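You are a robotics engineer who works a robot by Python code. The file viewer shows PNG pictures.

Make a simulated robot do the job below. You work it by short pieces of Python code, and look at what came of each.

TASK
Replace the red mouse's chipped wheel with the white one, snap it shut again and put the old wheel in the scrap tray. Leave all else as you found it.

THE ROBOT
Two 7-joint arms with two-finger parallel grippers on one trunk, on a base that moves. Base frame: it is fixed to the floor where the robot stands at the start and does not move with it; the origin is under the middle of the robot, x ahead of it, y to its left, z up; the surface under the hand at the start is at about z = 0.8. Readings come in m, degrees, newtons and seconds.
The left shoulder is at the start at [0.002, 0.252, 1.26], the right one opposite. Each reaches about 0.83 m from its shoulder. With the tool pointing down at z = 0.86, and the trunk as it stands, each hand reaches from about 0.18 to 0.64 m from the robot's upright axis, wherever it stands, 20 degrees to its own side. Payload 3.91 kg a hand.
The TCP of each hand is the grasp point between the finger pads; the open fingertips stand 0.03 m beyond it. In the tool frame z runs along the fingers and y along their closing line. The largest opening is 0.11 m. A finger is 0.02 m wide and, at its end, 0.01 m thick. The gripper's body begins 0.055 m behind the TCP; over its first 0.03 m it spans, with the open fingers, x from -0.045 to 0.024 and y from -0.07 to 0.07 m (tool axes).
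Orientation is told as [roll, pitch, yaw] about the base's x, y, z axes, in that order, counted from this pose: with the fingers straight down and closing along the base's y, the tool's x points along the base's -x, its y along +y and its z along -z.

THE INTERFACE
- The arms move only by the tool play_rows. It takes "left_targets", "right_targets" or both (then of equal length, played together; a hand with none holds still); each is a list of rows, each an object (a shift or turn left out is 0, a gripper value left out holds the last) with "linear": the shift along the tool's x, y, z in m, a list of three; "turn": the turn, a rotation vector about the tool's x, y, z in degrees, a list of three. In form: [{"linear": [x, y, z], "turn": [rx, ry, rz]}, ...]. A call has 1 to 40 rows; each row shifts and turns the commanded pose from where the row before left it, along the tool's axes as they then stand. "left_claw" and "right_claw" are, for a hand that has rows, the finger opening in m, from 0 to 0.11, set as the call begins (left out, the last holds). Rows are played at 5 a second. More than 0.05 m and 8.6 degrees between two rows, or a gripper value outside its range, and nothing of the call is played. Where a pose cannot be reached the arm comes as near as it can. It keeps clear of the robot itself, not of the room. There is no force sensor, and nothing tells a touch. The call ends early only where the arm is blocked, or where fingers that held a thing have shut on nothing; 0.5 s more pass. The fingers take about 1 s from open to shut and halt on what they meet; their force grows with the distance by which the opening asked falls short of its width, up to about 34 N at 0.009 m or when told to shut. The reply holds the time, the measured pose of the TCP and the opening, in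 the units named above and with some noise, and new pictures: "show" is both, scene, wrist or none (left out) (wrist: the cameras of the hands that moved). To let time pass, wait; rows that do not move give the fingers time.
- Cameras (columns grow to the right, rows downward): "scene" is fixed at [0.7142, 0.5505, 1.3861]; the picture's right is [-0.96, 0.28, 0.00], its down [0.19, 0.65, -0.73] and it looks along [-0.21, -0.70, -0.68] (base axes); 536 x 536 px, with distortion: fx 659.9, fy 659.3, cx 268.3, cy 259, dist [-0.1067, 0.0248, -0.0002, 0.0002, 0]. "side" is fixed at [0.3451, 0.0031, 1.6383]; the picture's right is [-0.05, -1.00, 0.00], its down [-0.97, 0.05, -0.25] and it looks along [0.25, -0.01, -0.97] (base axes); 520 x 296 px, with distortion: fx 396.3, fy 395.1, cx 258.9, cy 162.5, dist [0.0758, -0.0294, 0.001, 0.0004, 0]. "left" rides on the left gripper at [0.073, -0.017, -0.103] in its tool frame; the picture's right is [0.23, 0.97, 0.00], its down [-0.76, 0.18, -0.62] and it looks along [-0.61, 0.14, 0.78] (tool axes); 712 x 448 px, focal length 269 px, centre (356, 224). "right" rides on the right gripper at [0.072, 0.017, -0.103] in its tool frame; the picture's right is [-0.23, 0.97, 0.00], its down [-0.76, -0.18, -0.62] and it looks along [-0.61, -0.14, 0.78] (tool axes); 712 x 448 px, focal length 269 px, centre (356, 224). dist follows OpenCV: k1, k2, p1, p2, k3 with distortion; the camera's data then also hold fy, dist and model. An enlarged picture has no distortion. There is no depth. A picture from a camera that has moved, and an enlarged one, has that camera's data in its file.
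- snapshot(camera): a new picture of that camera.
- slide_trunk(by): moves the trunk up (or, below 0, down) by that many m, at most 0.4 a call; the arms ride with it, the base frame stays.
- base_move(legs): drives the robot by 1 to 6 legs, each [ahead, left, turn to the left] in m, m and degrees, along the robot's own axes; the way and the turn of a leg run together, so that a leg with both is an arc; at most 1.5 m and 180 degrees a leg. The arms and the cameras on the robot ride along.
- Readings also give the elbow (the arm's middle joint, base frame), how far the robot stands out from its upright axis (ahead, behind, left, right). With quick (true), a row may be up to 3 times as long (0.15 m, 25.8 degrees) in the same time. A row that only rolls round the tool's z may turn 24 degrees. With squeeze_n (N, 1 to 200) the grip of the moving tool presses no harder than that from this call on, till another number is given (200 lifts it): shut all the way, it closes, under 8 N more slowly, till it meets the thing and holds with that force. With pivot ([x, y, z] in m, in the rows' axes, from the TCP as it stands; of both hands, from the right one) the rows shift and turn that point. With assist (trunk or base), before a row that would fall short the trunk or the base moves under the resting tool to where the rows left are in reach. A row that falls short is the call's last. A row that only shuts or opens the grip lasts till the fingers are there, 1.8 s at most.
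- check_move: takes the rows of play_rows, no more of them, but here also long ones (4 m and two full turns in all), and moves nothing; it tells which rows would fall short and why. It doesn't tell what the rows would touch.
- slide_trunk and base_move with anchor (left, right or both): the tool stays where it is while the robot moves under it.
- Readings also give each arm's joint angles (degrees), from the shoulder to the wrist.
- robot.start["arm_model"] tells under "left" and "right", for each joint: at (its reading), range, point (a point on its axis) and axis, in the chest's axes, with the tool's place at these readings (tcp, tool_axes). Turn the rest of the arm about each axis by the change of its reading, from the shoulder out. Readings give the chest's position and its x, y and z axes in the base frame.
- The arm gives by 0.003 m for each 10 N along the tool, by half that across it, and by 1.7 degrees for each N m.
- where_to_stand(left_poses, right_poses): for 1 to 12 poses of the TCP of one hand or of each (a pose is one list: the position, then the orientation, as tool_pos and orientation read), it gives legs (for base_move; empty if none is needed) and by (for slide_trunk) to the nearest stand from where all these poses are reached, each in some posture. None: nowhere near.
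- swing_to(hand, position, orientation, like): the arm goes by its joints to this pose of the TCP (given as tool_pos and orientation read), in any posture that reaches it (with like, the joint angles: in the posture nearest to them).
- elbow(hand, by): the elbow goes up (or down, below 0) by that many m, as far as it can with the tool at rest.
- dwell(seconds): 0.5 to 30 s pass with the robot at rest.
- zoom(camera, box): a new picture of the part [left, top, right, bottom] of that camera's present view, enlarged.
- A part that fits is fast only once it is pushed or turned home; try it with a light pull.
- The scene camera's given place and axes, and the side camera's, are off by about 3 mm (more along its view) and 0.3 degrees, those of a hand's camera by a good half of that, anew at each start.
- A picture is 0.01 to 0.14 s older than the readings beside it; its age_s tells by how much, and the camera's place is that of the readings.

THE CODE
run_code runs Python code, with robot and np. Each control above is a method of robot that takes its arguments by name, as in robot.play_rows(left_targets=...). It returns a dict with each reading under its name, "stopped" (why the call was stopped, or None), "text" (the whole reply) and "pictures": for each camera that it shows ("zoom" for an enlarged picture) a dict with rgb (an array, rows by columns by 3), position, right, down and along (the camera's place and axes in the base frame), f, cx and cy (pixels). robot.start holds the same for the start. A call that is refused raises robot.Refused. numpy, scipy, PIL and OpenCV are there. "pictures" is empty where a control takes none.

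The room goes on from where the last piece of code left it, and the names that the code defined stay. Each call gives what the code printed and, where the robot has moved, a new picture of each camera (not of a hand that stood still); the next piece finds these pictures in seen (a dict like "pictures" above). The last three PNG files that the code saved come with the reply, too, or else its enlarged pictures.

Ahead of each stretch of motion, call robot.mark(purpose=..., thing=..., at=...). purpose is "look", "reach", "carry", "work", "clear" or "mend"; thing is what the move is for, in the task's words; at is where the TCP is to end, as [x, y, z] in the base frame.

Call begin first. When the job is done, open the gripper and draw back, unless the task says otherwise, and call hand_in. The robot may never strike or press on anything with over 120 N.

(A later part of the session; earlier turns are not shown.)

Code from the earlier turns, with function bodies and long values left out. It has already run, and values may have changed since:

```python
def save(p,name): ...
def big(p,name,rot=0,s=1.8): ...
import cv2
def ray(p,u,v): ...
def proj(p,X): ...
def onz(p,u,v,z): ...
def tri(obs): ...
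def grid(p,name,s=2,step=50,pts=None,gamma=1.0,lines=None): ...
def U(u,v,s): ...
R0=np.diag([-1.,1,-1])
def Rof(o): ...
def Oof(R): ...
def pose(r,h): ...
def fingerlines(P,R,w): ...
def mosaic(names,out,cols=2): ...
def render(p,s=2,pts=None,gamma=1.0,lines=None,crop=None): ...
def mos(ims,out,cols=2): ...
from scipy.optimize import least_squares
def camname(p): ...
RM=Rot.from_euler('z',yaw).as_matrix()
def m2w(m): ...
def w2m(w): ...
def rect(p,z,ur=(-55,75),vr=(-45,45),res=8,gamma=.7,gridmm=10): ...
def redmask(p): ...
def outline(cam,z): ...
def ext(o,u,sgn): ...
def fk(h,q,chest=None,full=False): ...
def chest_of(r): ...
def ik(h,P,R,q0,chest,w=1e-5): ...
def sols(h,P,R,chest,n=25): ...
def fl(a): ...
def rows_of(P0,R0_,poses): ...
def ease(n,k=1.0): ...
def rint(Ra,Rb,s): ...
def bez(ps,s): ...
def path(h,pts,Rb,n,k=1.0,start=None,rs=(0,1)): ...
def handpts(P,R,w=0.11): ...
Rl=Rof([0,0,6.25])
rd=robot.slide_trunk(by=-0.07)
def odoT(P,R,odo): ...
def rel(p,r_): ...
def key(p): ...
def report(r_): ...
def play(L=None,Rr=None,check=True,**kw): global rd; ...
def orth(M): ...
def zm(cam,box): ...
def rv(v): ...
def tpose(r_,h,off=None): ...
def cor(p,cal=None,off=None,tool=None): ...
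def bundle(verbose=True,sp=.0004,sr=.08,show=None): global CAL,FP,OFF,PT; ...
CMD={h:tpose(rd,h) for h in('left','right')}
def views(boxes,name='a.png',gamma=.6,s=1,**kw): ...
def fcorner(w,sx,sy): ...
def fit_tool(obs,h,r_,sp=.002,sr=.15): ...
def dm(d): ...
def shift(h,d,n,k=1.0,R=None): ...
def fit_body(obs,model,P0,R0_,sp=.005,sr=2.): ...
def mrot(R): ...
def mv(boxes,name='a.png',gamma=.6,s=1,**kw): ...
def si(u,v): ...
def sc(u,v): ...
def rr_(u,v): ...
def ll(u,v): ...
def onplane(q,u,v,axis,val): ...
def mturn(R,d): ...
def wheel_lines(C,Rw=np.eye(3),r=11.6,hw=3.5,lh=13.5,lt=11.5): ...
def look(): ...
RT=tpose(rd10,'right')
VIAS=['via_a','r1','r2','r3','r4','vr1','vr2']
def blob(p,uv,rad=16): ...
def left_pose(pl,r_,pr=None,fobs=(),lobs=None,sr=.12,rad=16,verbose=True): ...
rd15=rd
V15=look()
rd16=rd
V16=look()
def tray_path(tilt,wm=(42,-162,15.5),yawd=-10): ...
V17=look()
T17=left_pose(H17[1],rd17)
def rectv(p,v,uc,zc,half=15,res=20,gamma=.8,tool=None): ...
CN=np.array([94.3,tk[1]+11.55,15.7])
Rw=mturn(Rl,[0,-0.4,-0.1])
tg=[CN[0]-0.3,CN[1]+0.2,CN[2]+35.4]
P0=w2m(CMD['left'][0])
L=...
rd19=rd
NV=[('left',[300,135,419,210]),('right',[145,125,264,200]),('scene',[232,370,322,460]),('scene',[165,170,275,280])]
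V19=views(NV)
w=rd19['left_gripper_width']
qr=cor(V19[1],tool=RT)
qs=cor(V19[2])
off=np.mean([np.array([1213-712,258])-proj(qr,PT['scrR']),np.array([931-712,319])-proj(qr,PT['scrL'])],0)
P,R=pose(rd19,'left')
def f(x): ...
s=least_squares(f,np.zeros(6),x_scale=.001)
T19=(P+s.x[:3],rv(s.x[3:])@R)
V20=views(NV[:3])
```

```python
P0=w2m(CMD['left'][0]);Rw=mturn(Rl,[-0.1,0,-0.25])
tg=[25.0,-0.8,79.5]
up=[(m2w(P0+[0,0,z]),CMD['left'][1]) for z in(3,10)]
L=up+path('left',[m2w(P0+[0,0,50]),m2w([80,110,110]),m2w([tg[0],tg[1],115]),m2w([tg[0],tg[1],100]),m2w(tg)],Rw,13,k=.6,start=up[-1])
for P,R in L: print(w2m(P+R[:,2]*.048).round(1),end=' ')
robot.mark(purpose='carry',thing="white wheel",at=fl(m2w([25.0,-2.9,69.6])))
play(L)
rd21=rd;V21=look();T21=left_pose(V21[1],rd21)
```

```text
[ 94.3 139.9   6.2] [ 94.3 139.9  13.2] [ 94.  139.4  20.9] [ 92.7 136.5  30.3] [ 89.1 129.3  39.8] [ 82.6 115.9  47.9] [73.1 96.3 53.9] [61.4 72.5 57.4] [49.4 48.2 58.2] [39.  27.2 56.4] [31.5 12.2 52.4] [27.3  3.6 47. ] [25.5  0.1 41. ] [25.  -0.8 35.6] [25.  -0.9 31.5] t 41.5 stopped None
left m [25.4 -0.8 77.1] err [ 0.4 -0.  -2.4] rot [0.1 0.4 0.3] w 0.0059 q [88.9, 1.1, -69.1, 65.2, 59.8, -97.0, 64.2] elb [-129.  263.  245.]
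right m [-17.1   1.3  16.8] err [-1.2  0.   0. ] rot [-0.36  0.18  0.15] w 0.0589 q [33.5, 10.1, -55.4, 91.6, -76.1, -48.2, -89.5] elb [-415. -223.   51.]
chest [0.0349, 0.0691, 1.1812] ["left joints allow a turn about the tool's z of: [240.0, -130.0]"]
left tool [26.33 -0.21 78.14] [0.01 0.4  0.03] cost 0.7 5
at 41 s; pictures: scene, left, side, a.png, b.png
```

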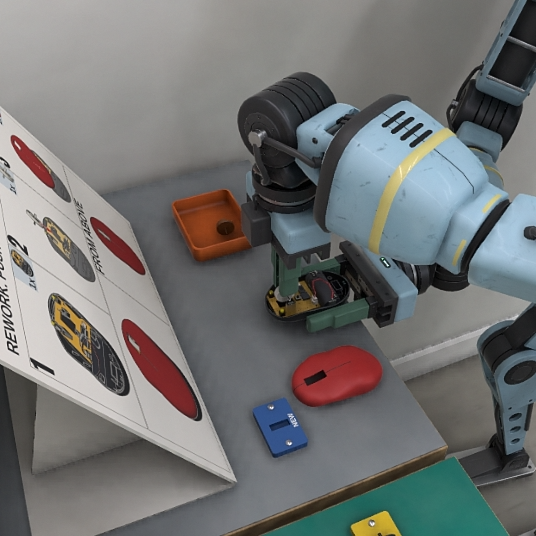

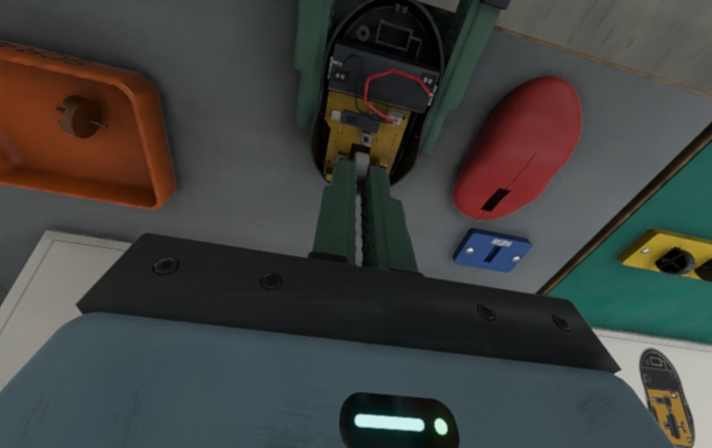

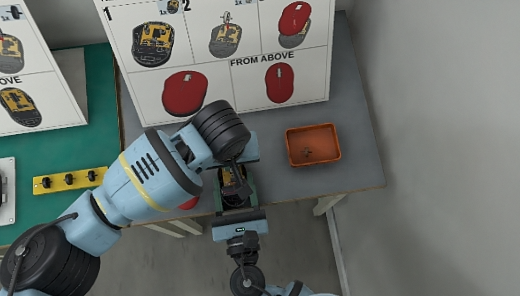

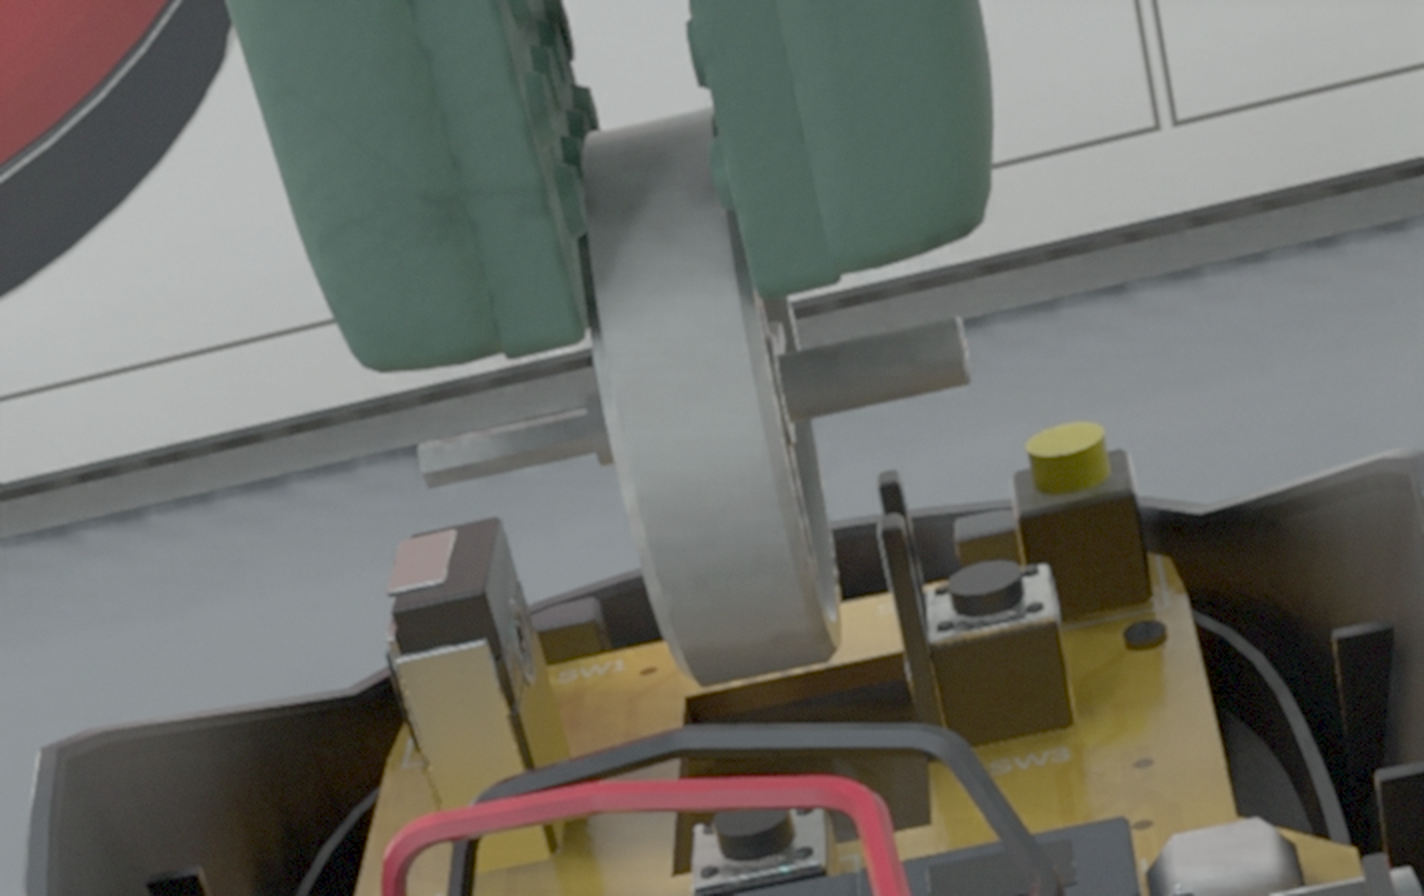

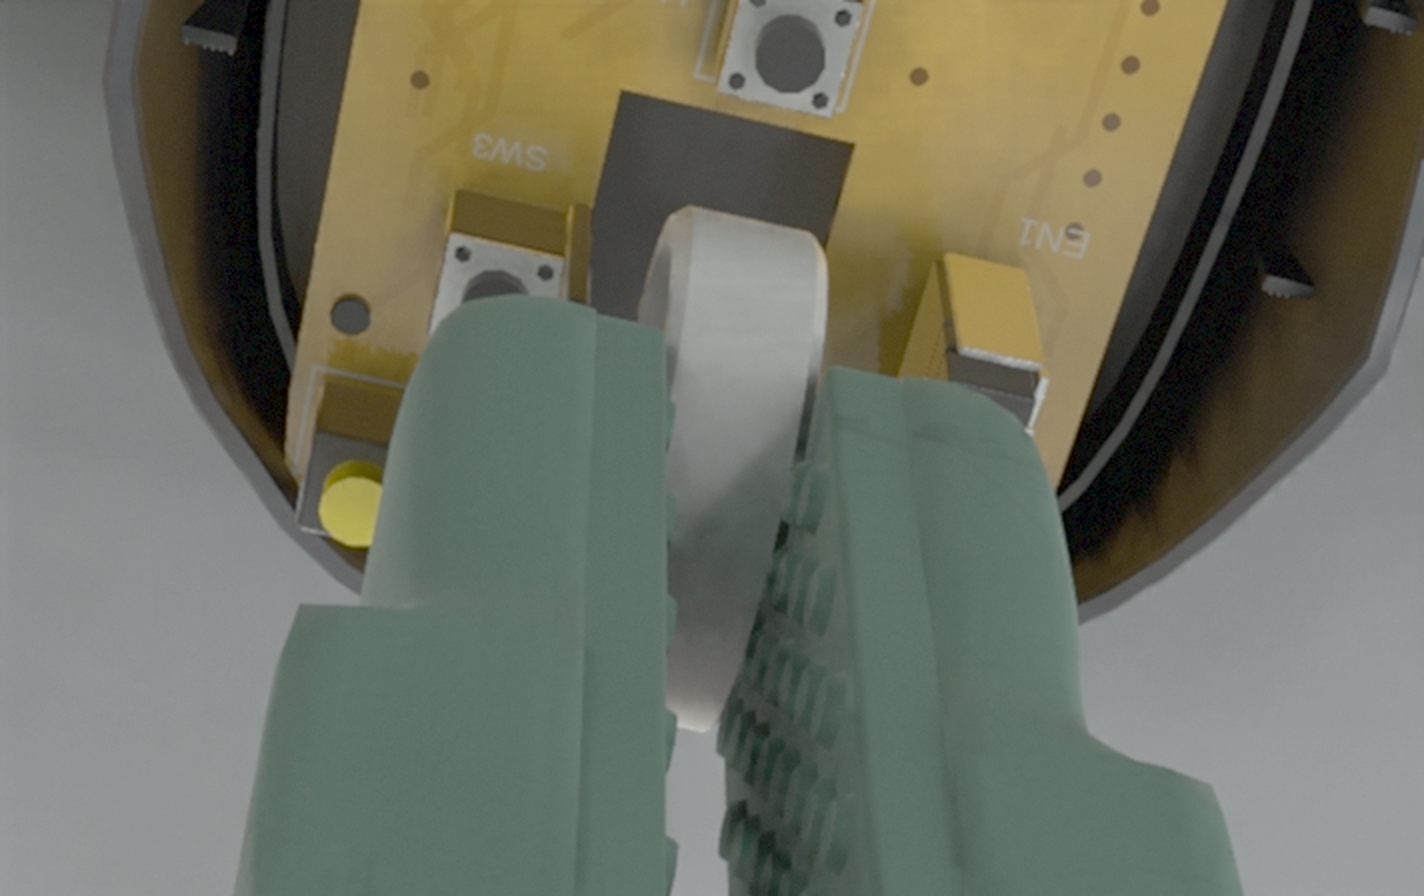

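```python
T15=left_pose(V15[1],rd15,V15[0],[((620,567),1,1),((786,530),1,-1)])
T16=left_pose(V16[1],rd16,V16[0],[((696,526),1,1),((864,487),1,-1)])
T21=left_pose(V21[1],rd21,V21[0],[((587,341),1,1),((760,298),1,-1)])
C0=np.array([25.2,0.7,33.4])
uv0=proj(cor(V15[1],tool=T15),m2w(C0))
qr=cor(V15[0],tool=RT)
print('old thick pred',(proj(qr,m2w(C0+[0,-11.55,0]))+.5)*2-.5,'hub',(proj(qr,m2w(C0+[0,10.45,0]))+.5)*2-.5)
def wheel_fit(T,hexuv,thickuv,duv=(0,-2)):
    ql=cor(V15[1],tool=T)
    def f(x):
        C=m2w(x[:3]);a=rv(RM@np.radians([x[3],0,0]))@T[1][:,1]
        r=list(proj(ql,C)-uv0-duv)
        if hexuv: r+=list(proj(qr,C+a*.01355)-U(*hexuv,2))
        r+=list(proj(qr,C-a*.01155)-U(*thickuv,2))
        return np.r_[r,x[3]*.5]
    s=least_squares(f,np.r_[w2m(T[0])-[0,0,36],0]);print('wheel',s.x.round(2),'cost',round(s.cost,2),'tool-wheel',(w2m(T[0])-s.x[:3]).round(2));return s.x
wheel_fit(T16,None,(1058,506),(0,0))
x=wheel_fit(T21,(422,466),(965,350))
q17=cor(V17[1],tool=T17)
for n,a,b in(('hub',(957,298),(523,641)),('postR',(644,200),(892,521)),('postF',(621,296),(890,477))): print(n,w2m(tri([(q17,*U(*a,2)),(qr,*U(*b,2))])[0]).round(2))
```

```text
left tool [25.25  0.7  69.08] [0.   0.51 0.02] cost 2.1 7
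left tool [25.22 -2.96 70.14] [-0.03  0.6   0.08] cost 2.0 7
left tool [26.26 -0.27 78.37] [0.02 0.41 0.03] cost 1.5 5
old thick pred [984.207  540.9498] hub [520.445  642.4442]
wheel [25.29 -2.9  34.12 -0.47] cost 0.13 tool-wheel [-0.07 -0.06 36.03]
wheel [26.54 -0.09 41.77  0.73] cost 0.75 tool-wheel [-0.28 -0.18 36.6 ]
hub [25.22 11.06 33.44]
postR [22.4  -7.03 36.32]
postF [27.95 -7.05 36.24]
at 41 s; pictures: none, as the robot has not moved
```

```python
TW=w2m(T21[0])-x[:3]
CMD['left']=(T21[0],CMD['left'][1])
play(shift('left',np.array([25.2,-2.9,39.7])-x[:3],3),check=False)
rd22=rd;V22=look();T22=left_pose(V22[1],rd22);print(w2m(T22[0])-TW)
```

```text
t 42.1 stopped None
left m [25.3 -3.3 77.5] err [ 0.4 -0.2  1.2] rot [0.1 0.4 0.3] w 0.0059 q [88.8, 0.8, -69.1, 65.0, 59.7, -96.9, 64.3] elb [-131.  263.  248.]
right m [-17.1   1.3  16.8] err [-1.2  0.   0. ] rot [-0.27  0.13 -0.05] w 0.0589 q [33.5, 10.1, -55.4, 91.6, -76.1, -48.2, -89.5] elb [-415. -223.   51.]
chest [0.0348, 0.0691, 1.1812] ["left joints allow a turn about the tool's z of: [240.0, -130.0]"]
left tool [25.38 -2.59 76.96] [0.01 0.4  0.02] cost 0.6 6
[25.6579 -2.4175 40.3642]
at 42 s; pictures: scene, side, a.png, b.png
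```

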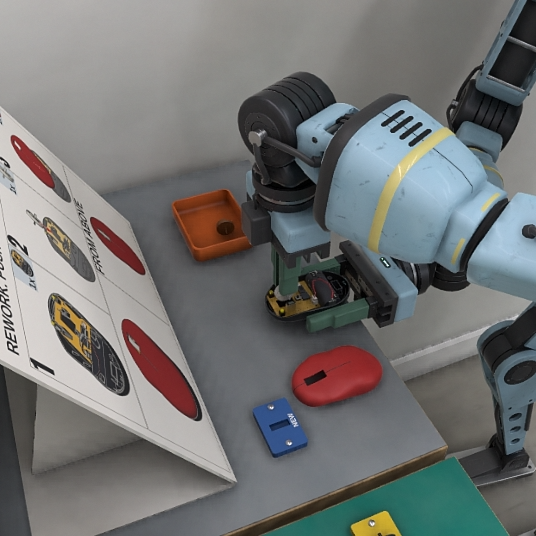

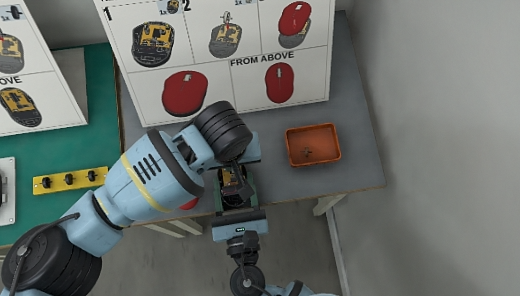

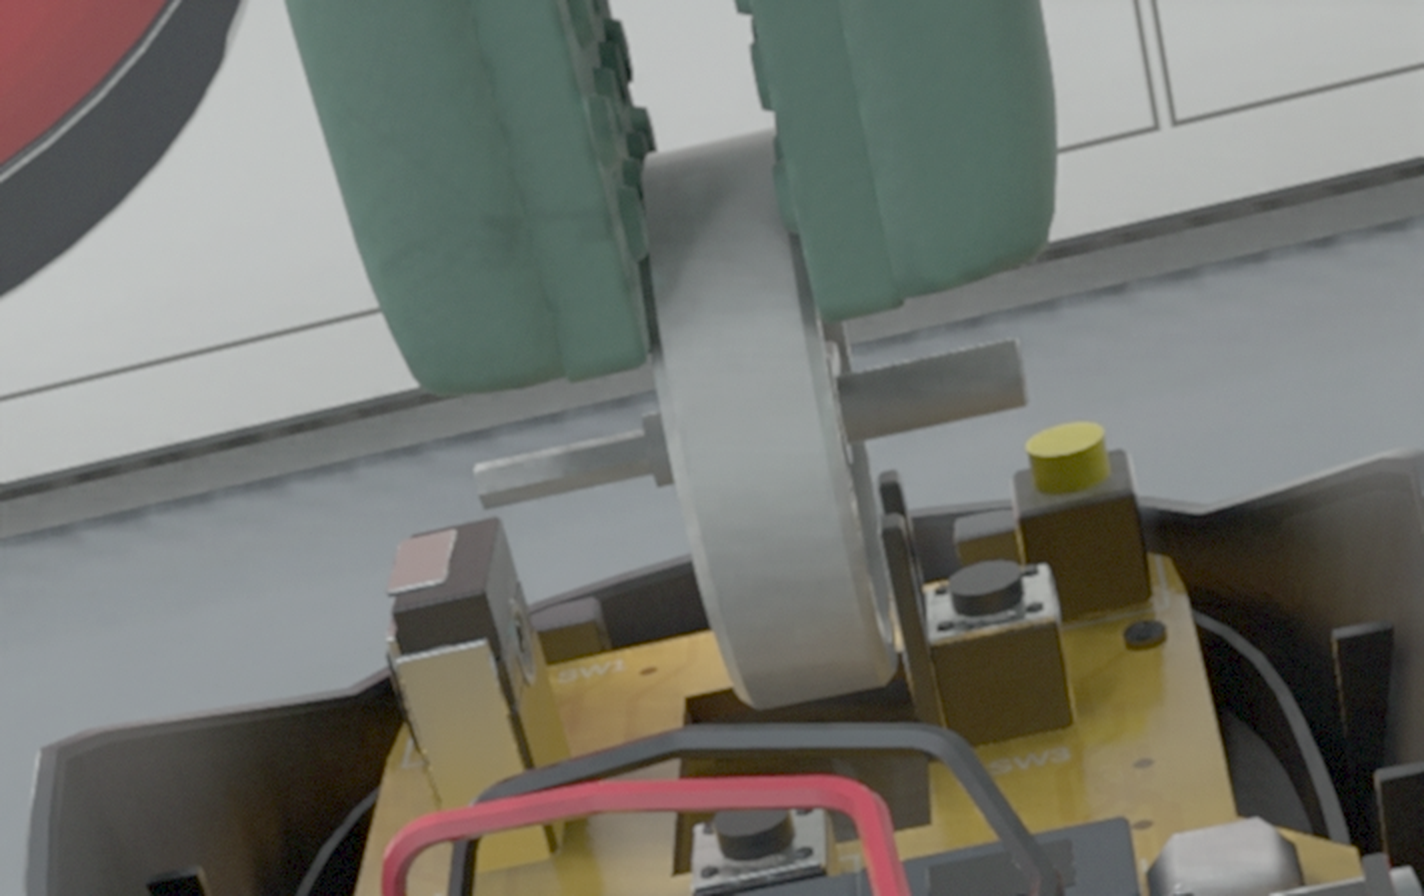

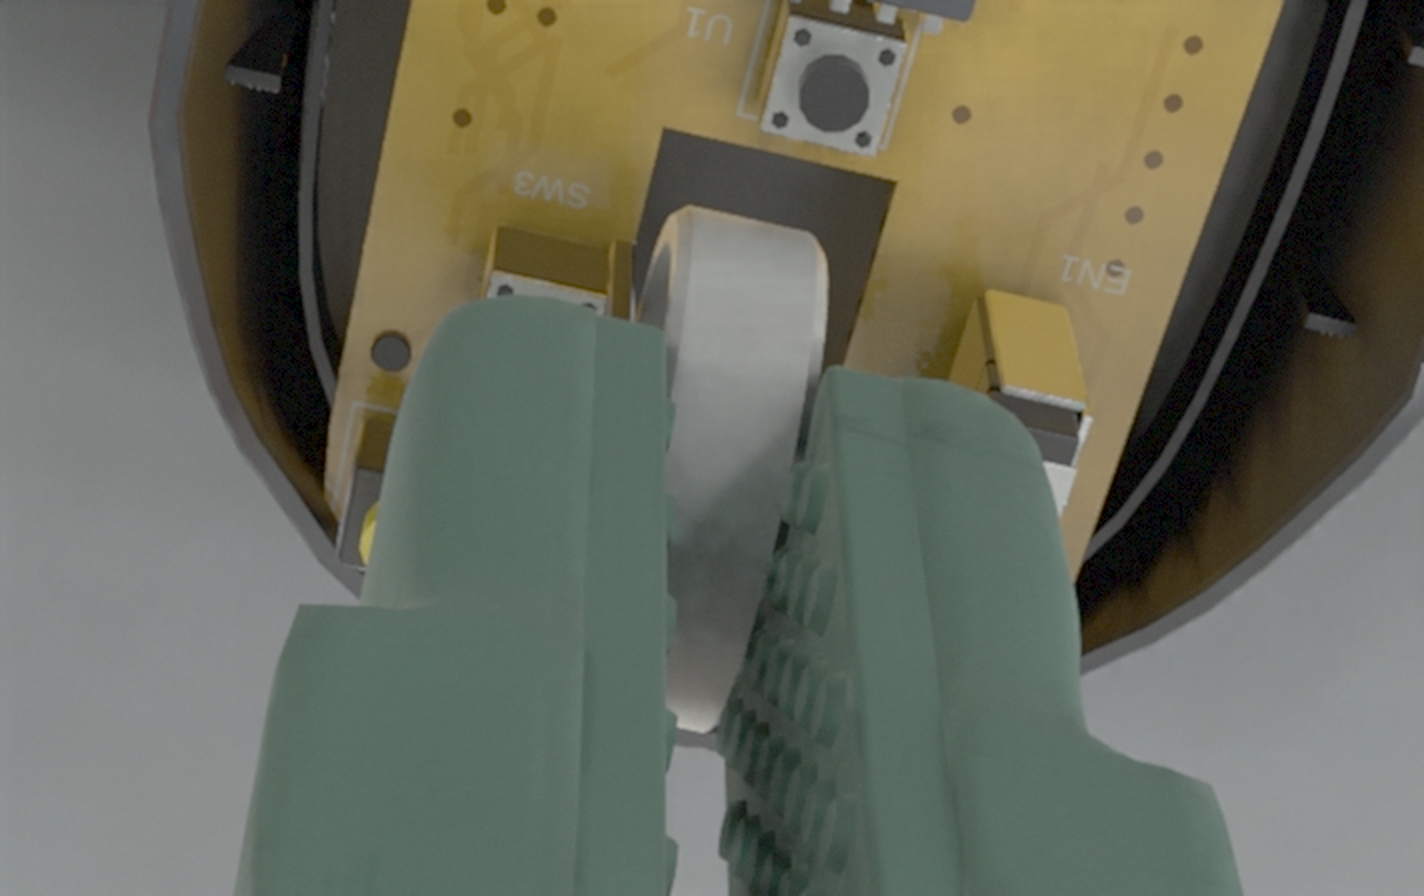

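```python
def steps(h,ds):
    P,R=CMD[h];return [(P+dm(d),R) for d in ds]
play(steps('left',[[-0.25,-0.55,-0.5],[-0.25,-0.55,-2.0],[-0.25,-0.55,-3.5]]),check=False)
rd23=rd;V23=look();T23=left_pose(V23[1],rd23);print(w2m(T23[0])-TW)
```

```text
t 43.0 stopped None
left m [25.1 -4.8 74.1] err [ 0.4 -1.2  1.3] rot [0.1 0.4 0.3] w 0.0059 q [88.6, 0.6, -69.3, 64.7, 59.5, -96.6, 64.2] elb [-130.  261.  247.]
right m [-17.1   1.   16.7] err [-1.2 -0.3 -0.1] rot [-0.24  0.18 -0.05] w 0.0589 q [33.5, 10.1, -55.4, 91.5, -76.1, -48.3, -89.5] elb [-415. -223.   51.]
chest [0.0348, 0.0692, 1.1812] ["left joints allow a turn about the tool's z of: [240.0, -130.0]"]
left tool [25.08 -5.53 74.05] [-0.    0.4   0.05] cost 0.1 1
[25.3615 -5.3547 37.455 ]
at 43 s; pictures: scene, right, side, a.png, b.png
```

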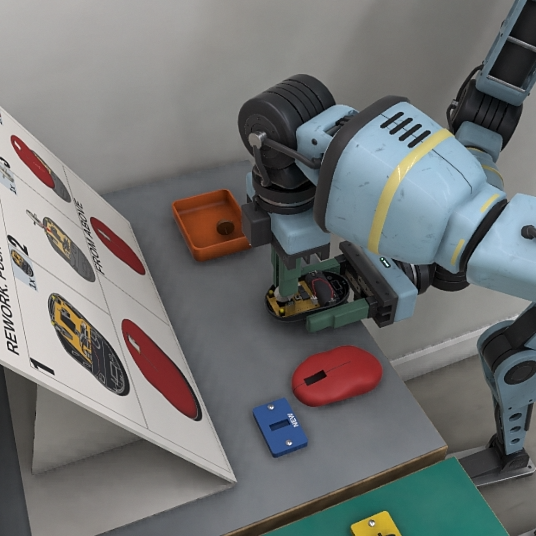

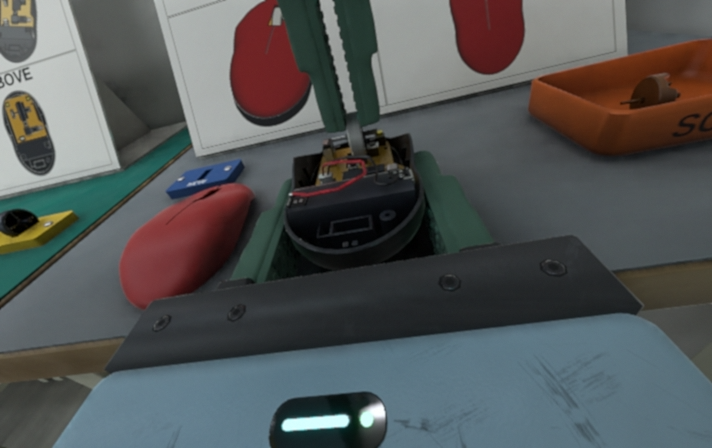

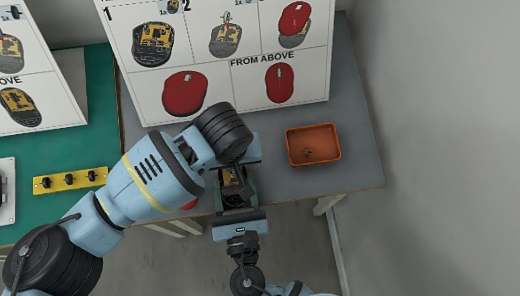

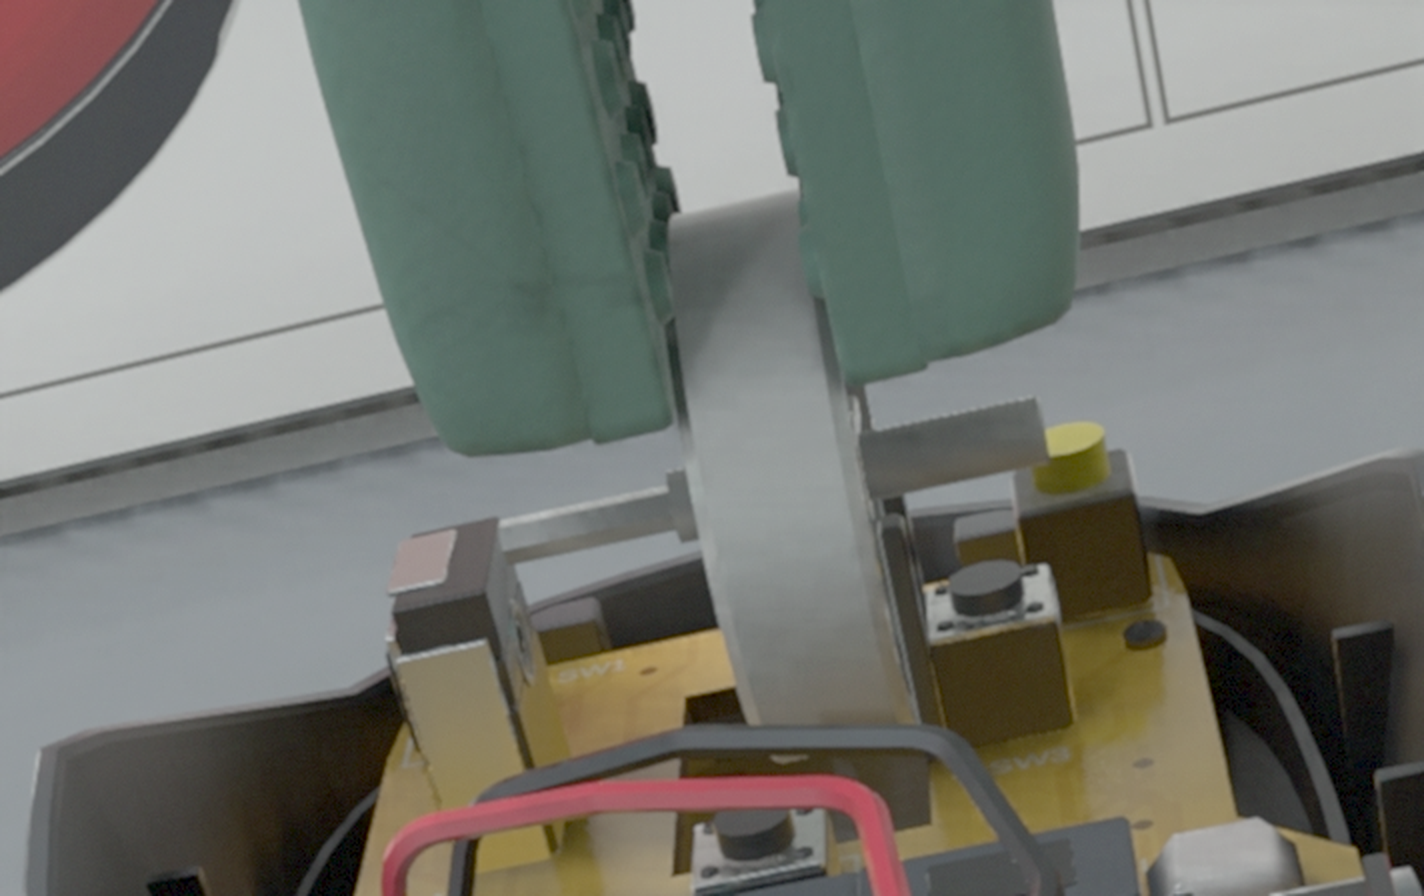

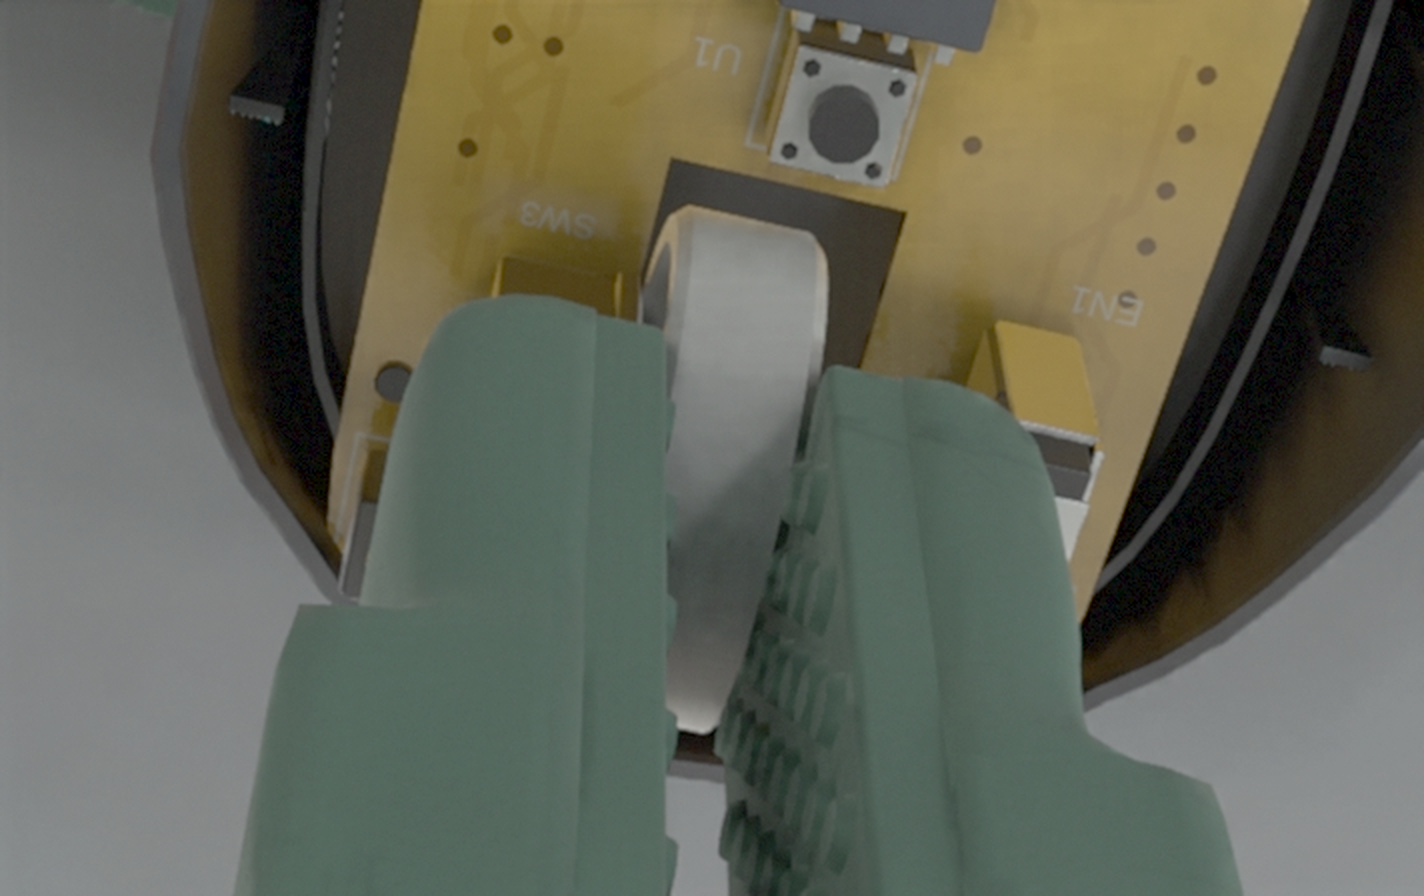

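```python
def lp(V,r_):
    pl=V[1];q=cor(pl,tool=pose(r_,'left'))
    g=np.asarray(pl['rgb']).astype(np.float32)[...,1]
    g=np.clip(np.log(cv2.GaussianBlur(g,(0,0),2.5)+3)-np.log(cv2.GaussianBlur(g,(0,0),7)+3),-.3,.3)
    g=np.pad(g,100);uv=np.round([proj(q,PT[k]) for k in VIAS]).astype(int)+100
    S=sum(g[v-28:v+29,u-28:u+29] for u,v in uv);j,i=np.unravel_index(np.argmin(S),S.shape)
    lo={k:blob(pl,proj(q,PT[k])+[i-28,j-28],6) for k in VIAS};lo={k:v for k,v in lo.items() if v is not None}
    return left_pose(pl,r_,lobs=lo)
T23=lp(V23,rd23);x=wheel_fit(T23,(503,545),(1040,430))
```

```text
left tool [24.97 -3.05 74.37] [-0.    0.4   0.06] cost 0.7 7
wheel [25.2  -2.84 37.94  0.53] cost 3.42 tool-wheel [-0.23 -0.2  36.43]
at 43 s; pictures: none, as the robot has not moved
```

```python
play(shift('left',[0,0.15,-4.3],4,k=.6),check=False)
rd24=rd;V24=look();T24=lp(V24,rd24);print(w2m(T24[0])-TW)
```

```text
t 43.9 stopped None
left m [25.5 -4.7 71.3] err [ 0.9 -1.3  2.8] rot [0.2 0.4 0.3] w 0.0059 q [88.3, 0.4, -69.5, 64.3, 59.2, -96.2, 64.1] elb [-131.  261.  242.]
right m [-17.1   0.9  16.7] err [-1.2 -0.4 -0.1] rot [-0.15  0.13 -0.05] w 0.0589 q [33.5, 10.0, -55.3, 91.5, -76.1, -48.3, -89.5] elb [-415. -223.   51.]
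chest [0.0348, 0.0692, 1.1812] ["left joints allow a turn about the tool's z of: [240.0, -130.0]"]
left tool [24.66 -3.07 69.93] [0.08 0.4  0.13] cost 1.5 7
[24.9362 -2.8964 33.3349]
at 44 s; pictures: scene, right, left, side, a.png, b.png
```

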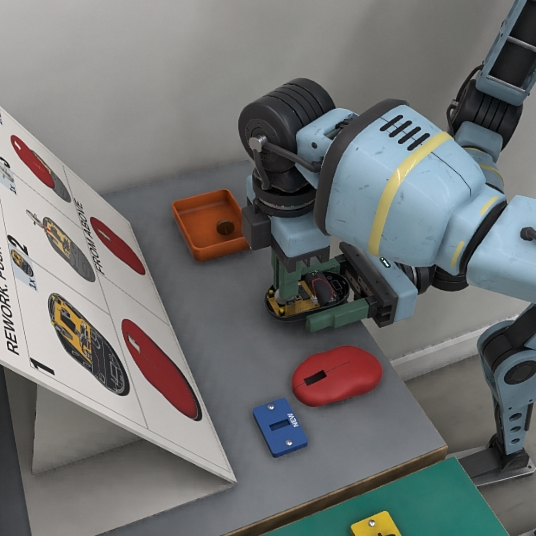

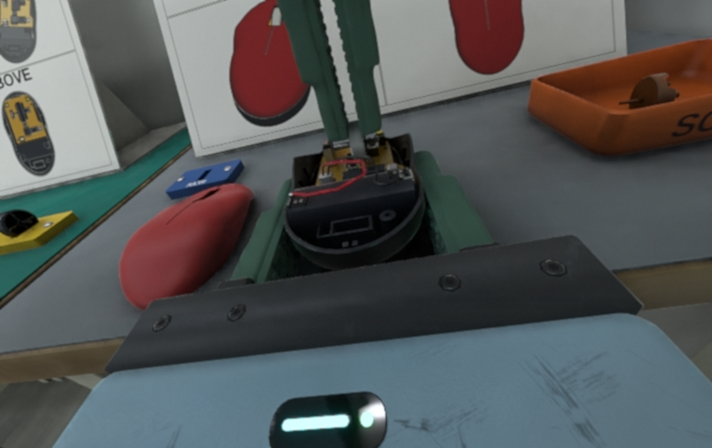

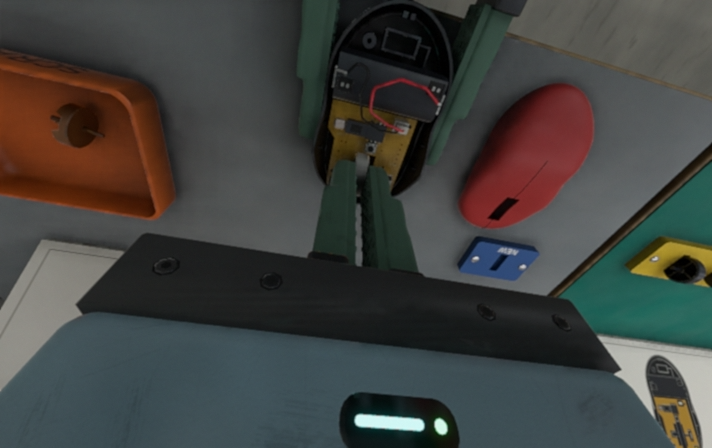

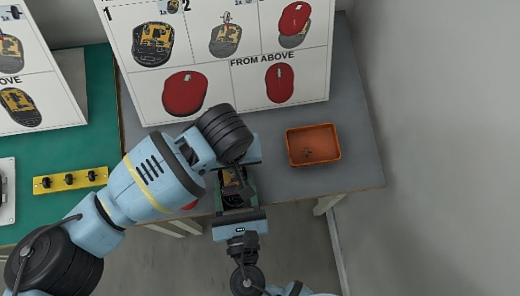

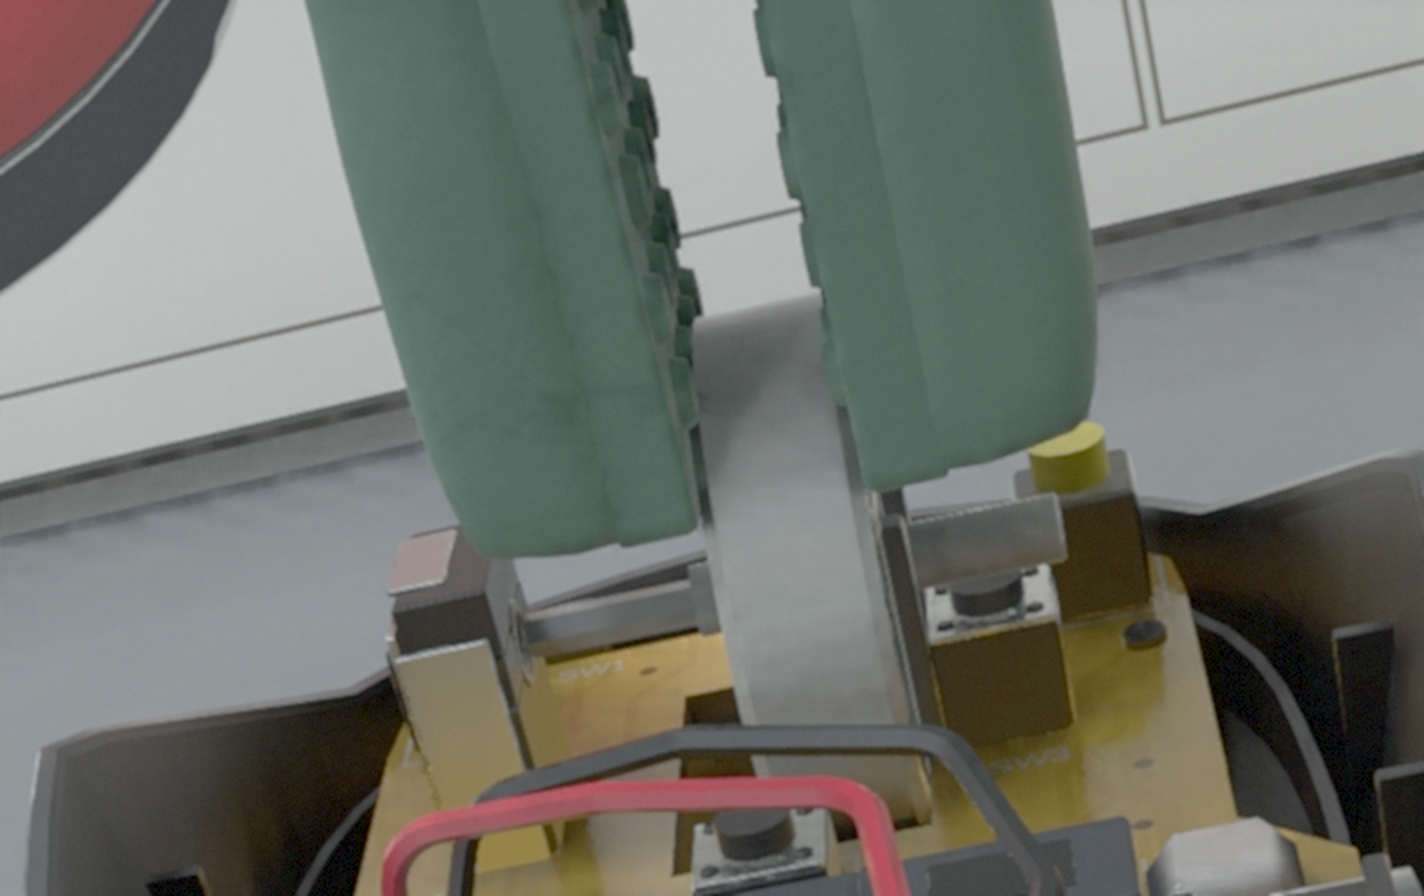

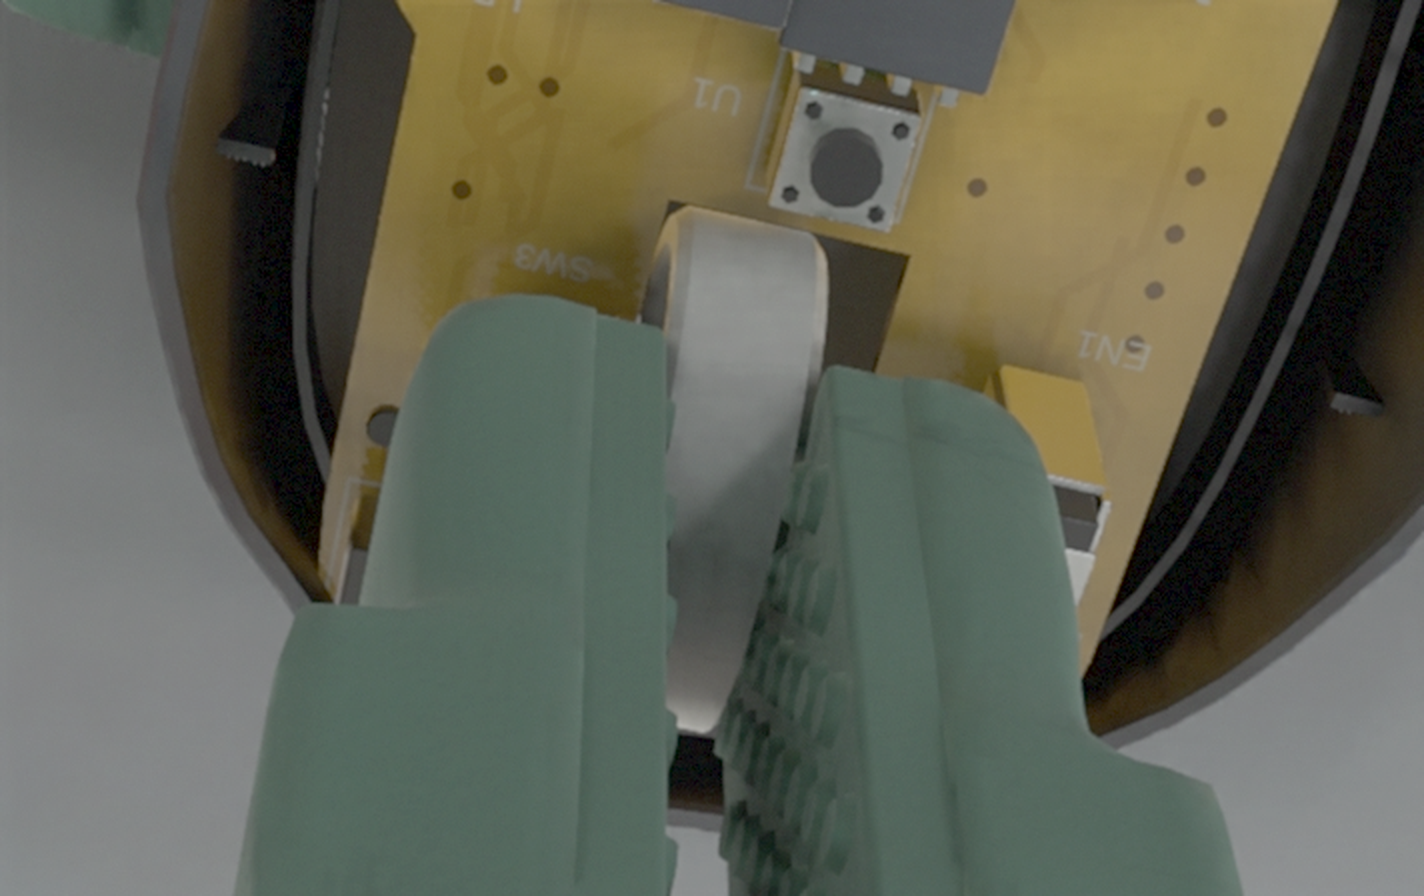

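```python
robot.mark(purpose='work',thing="white wheel",at=fl(m2w([24.9,0.55,70.0])))
play(steps('left',[[0.15,0.8,0.1],[0.2,1.7,0.25],[0.2,2.7,0.3],[0.2,3.7,0.3],[0.2,4.5,0.3]]),check=False)
rd25=rd;V25=look();T25=lp(V25,rd25);print(w2m(T25[0])-TW)
```

```text
t 45.4 stopped None
left m [24.8  1.1 70.2] err [-0.   0.   1.4] rot [0.  0.4 0.3] w 0.0059 q [88.0, 1.4, -69.2, 65.5, 59.2, -96.3, 64.1] elb [-128.  266.  239.]
right m [-17.3   1.7  16.9] err [-1.4  0.4  0.1] rot [-0.18  0.08  0.25] w 0.0589 q [33.5, 10.1, -55.4, 91.6, -76.1, -48.1, -89.5] elb [-415. -223.   51.]
chest [0.0348, 0.0691, 1.1812] ["left joints allow a turn about the tool's z of: [240.0, -130.0]"]
left tool [24.97  0.3  69.64] [-0.07  0.41 -0.1 ] cost 1.4 7
[25.2546  0.4717 33.0452]
at 45 s; pictures: scene, right, left, side, a.png, b.png
```

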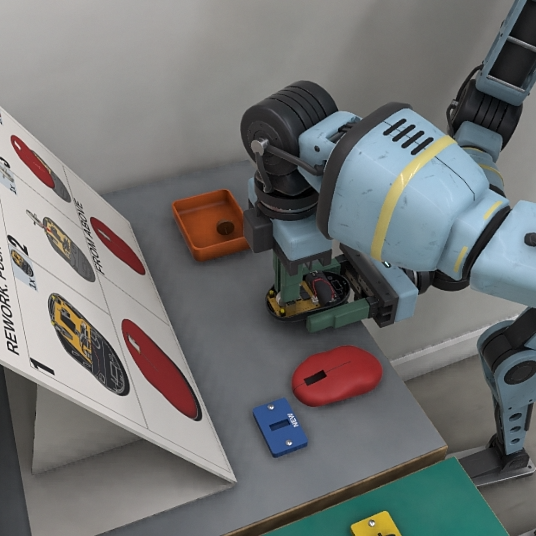

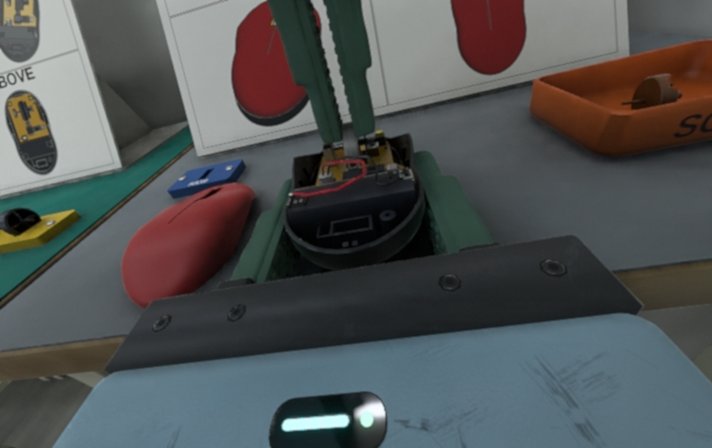

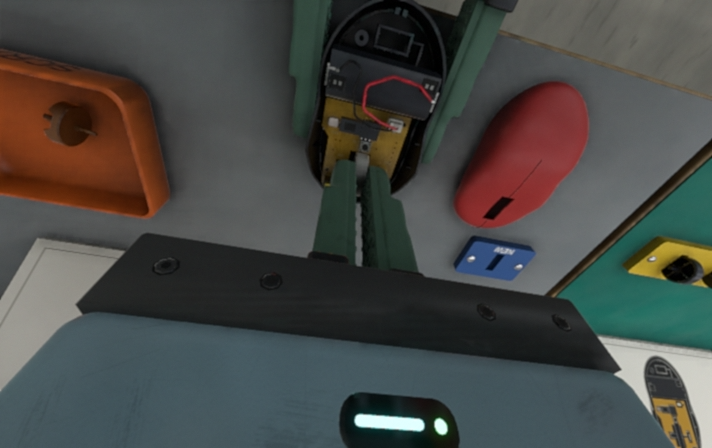

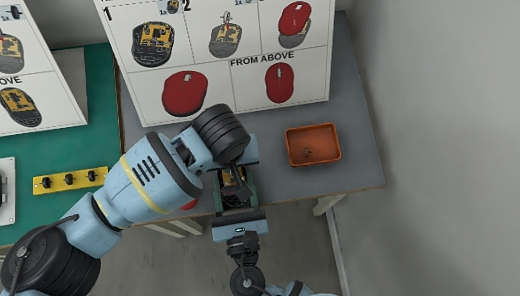

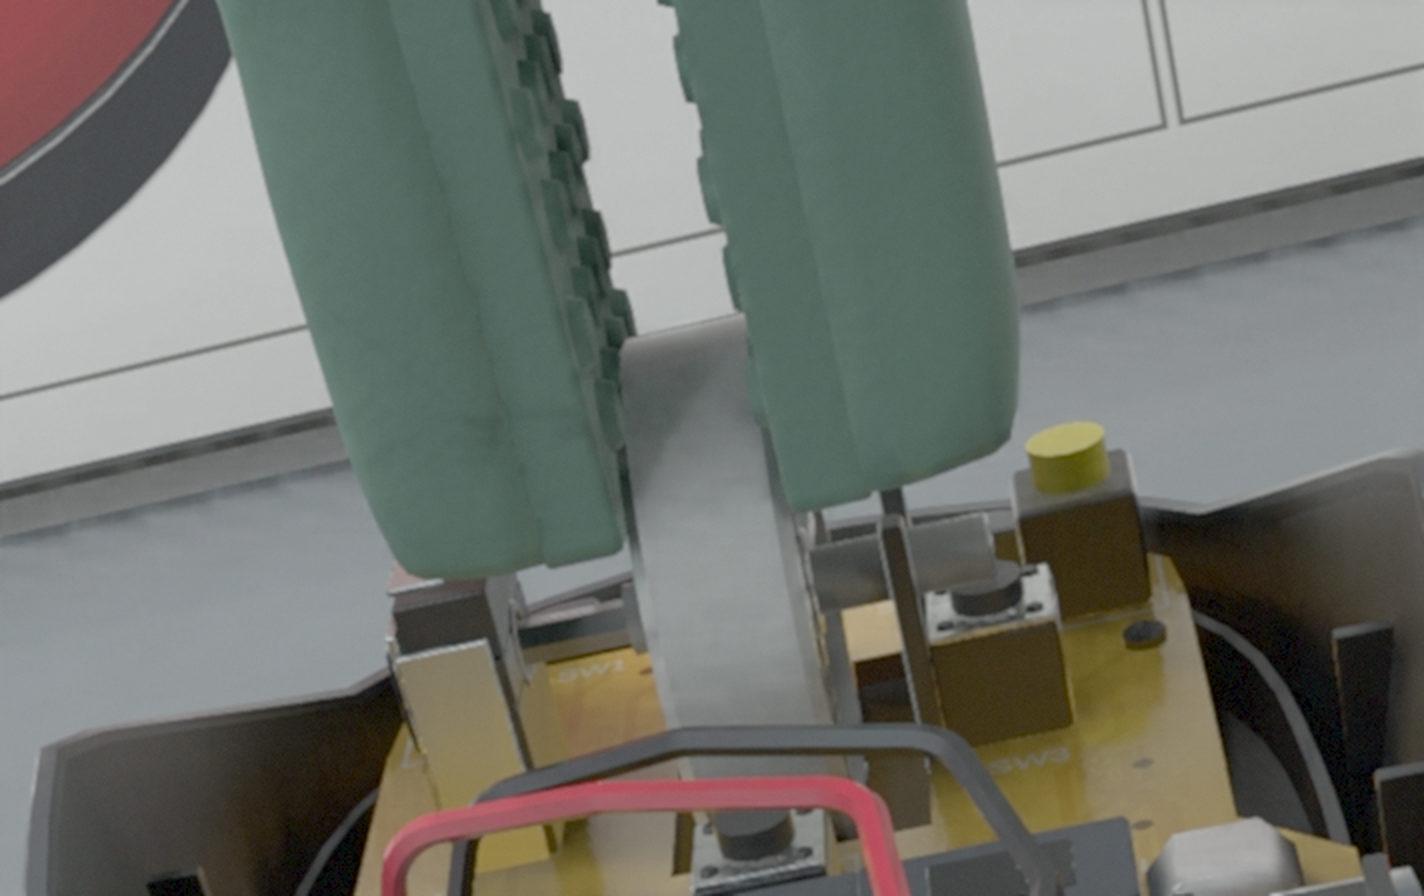

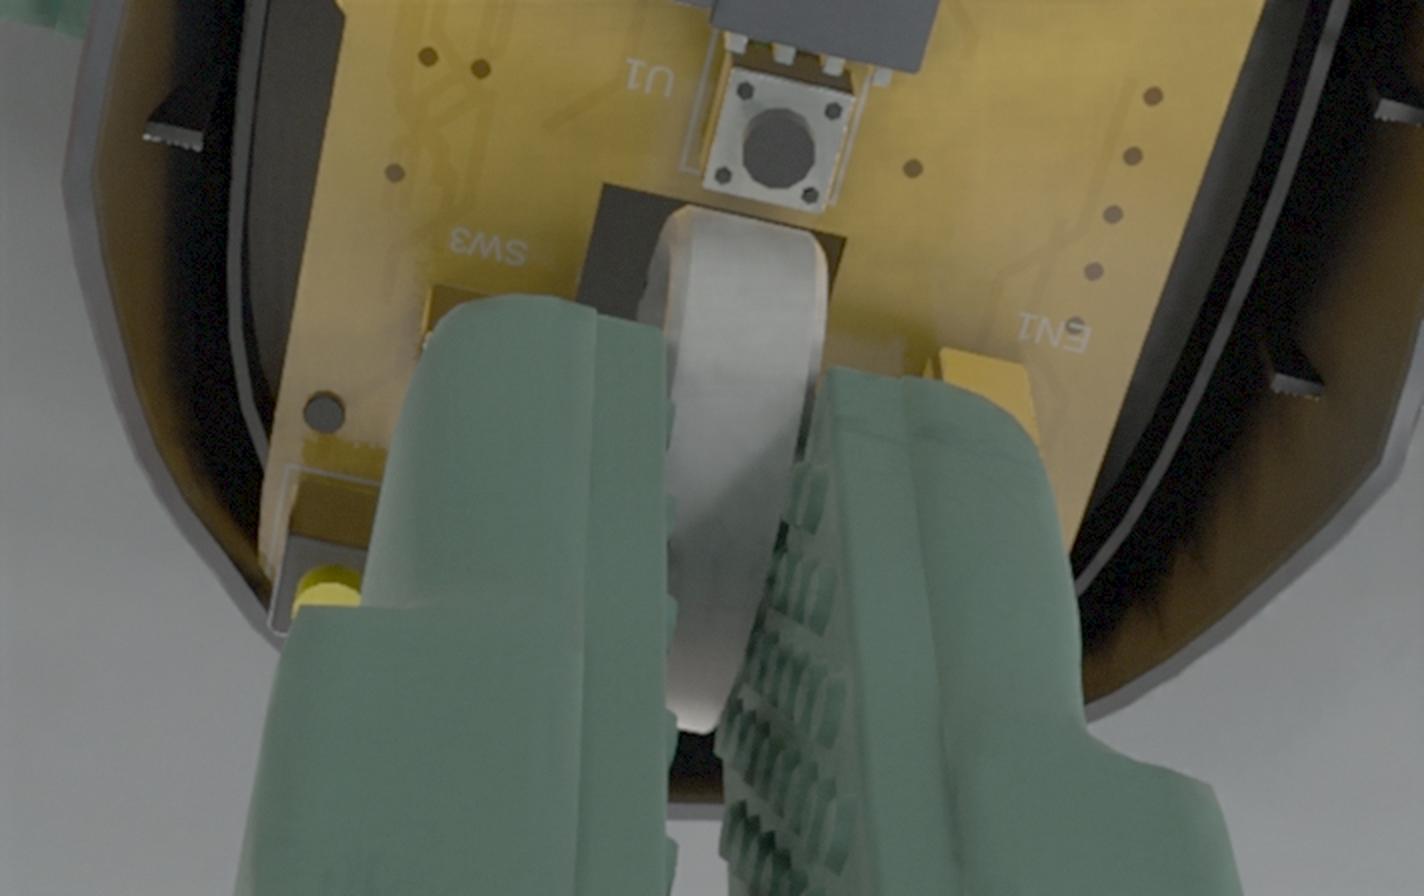

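```python
play(shift('left',[0,2.0,0],3,k=.5),check=False)
rd26=rd;V26=look();T26=lp(V26,rd26);print(w2m(T26[0])-TW)
```

```text
t 46.0 stopped None
left m [24.7  1.5 69.7] err [-0.2 -1.5  0.9] rot [-0.1  0.3  0.3] w 0.0059 q [87.9, 1.6, -69.2, 65.9, 59.2, -96.2, 64.2] elb [-132.  268.  240.]
right m [-17.    1.1  17. ] err [-1.1 -0.2  0.2] rot [-0.29  0.08  0.35] w 0.0589 q [33.5, 10.1, -55.5, 91.6, -76.1, -48.1, -89.4] elb [-415. -223.   51.]
chest [0.0348, 0.0692, 1.1812] ["left joints allow a turn about the tool's z of: [240.0, -130.0]"]
left tool [25.05  0.79 69.62] [-0.16  0.31 -0.17] cost 1.9 7
[25.3318  0.9652 33.0248]
at 46 s; pictures: scene, right, side, a.png, b.png
```

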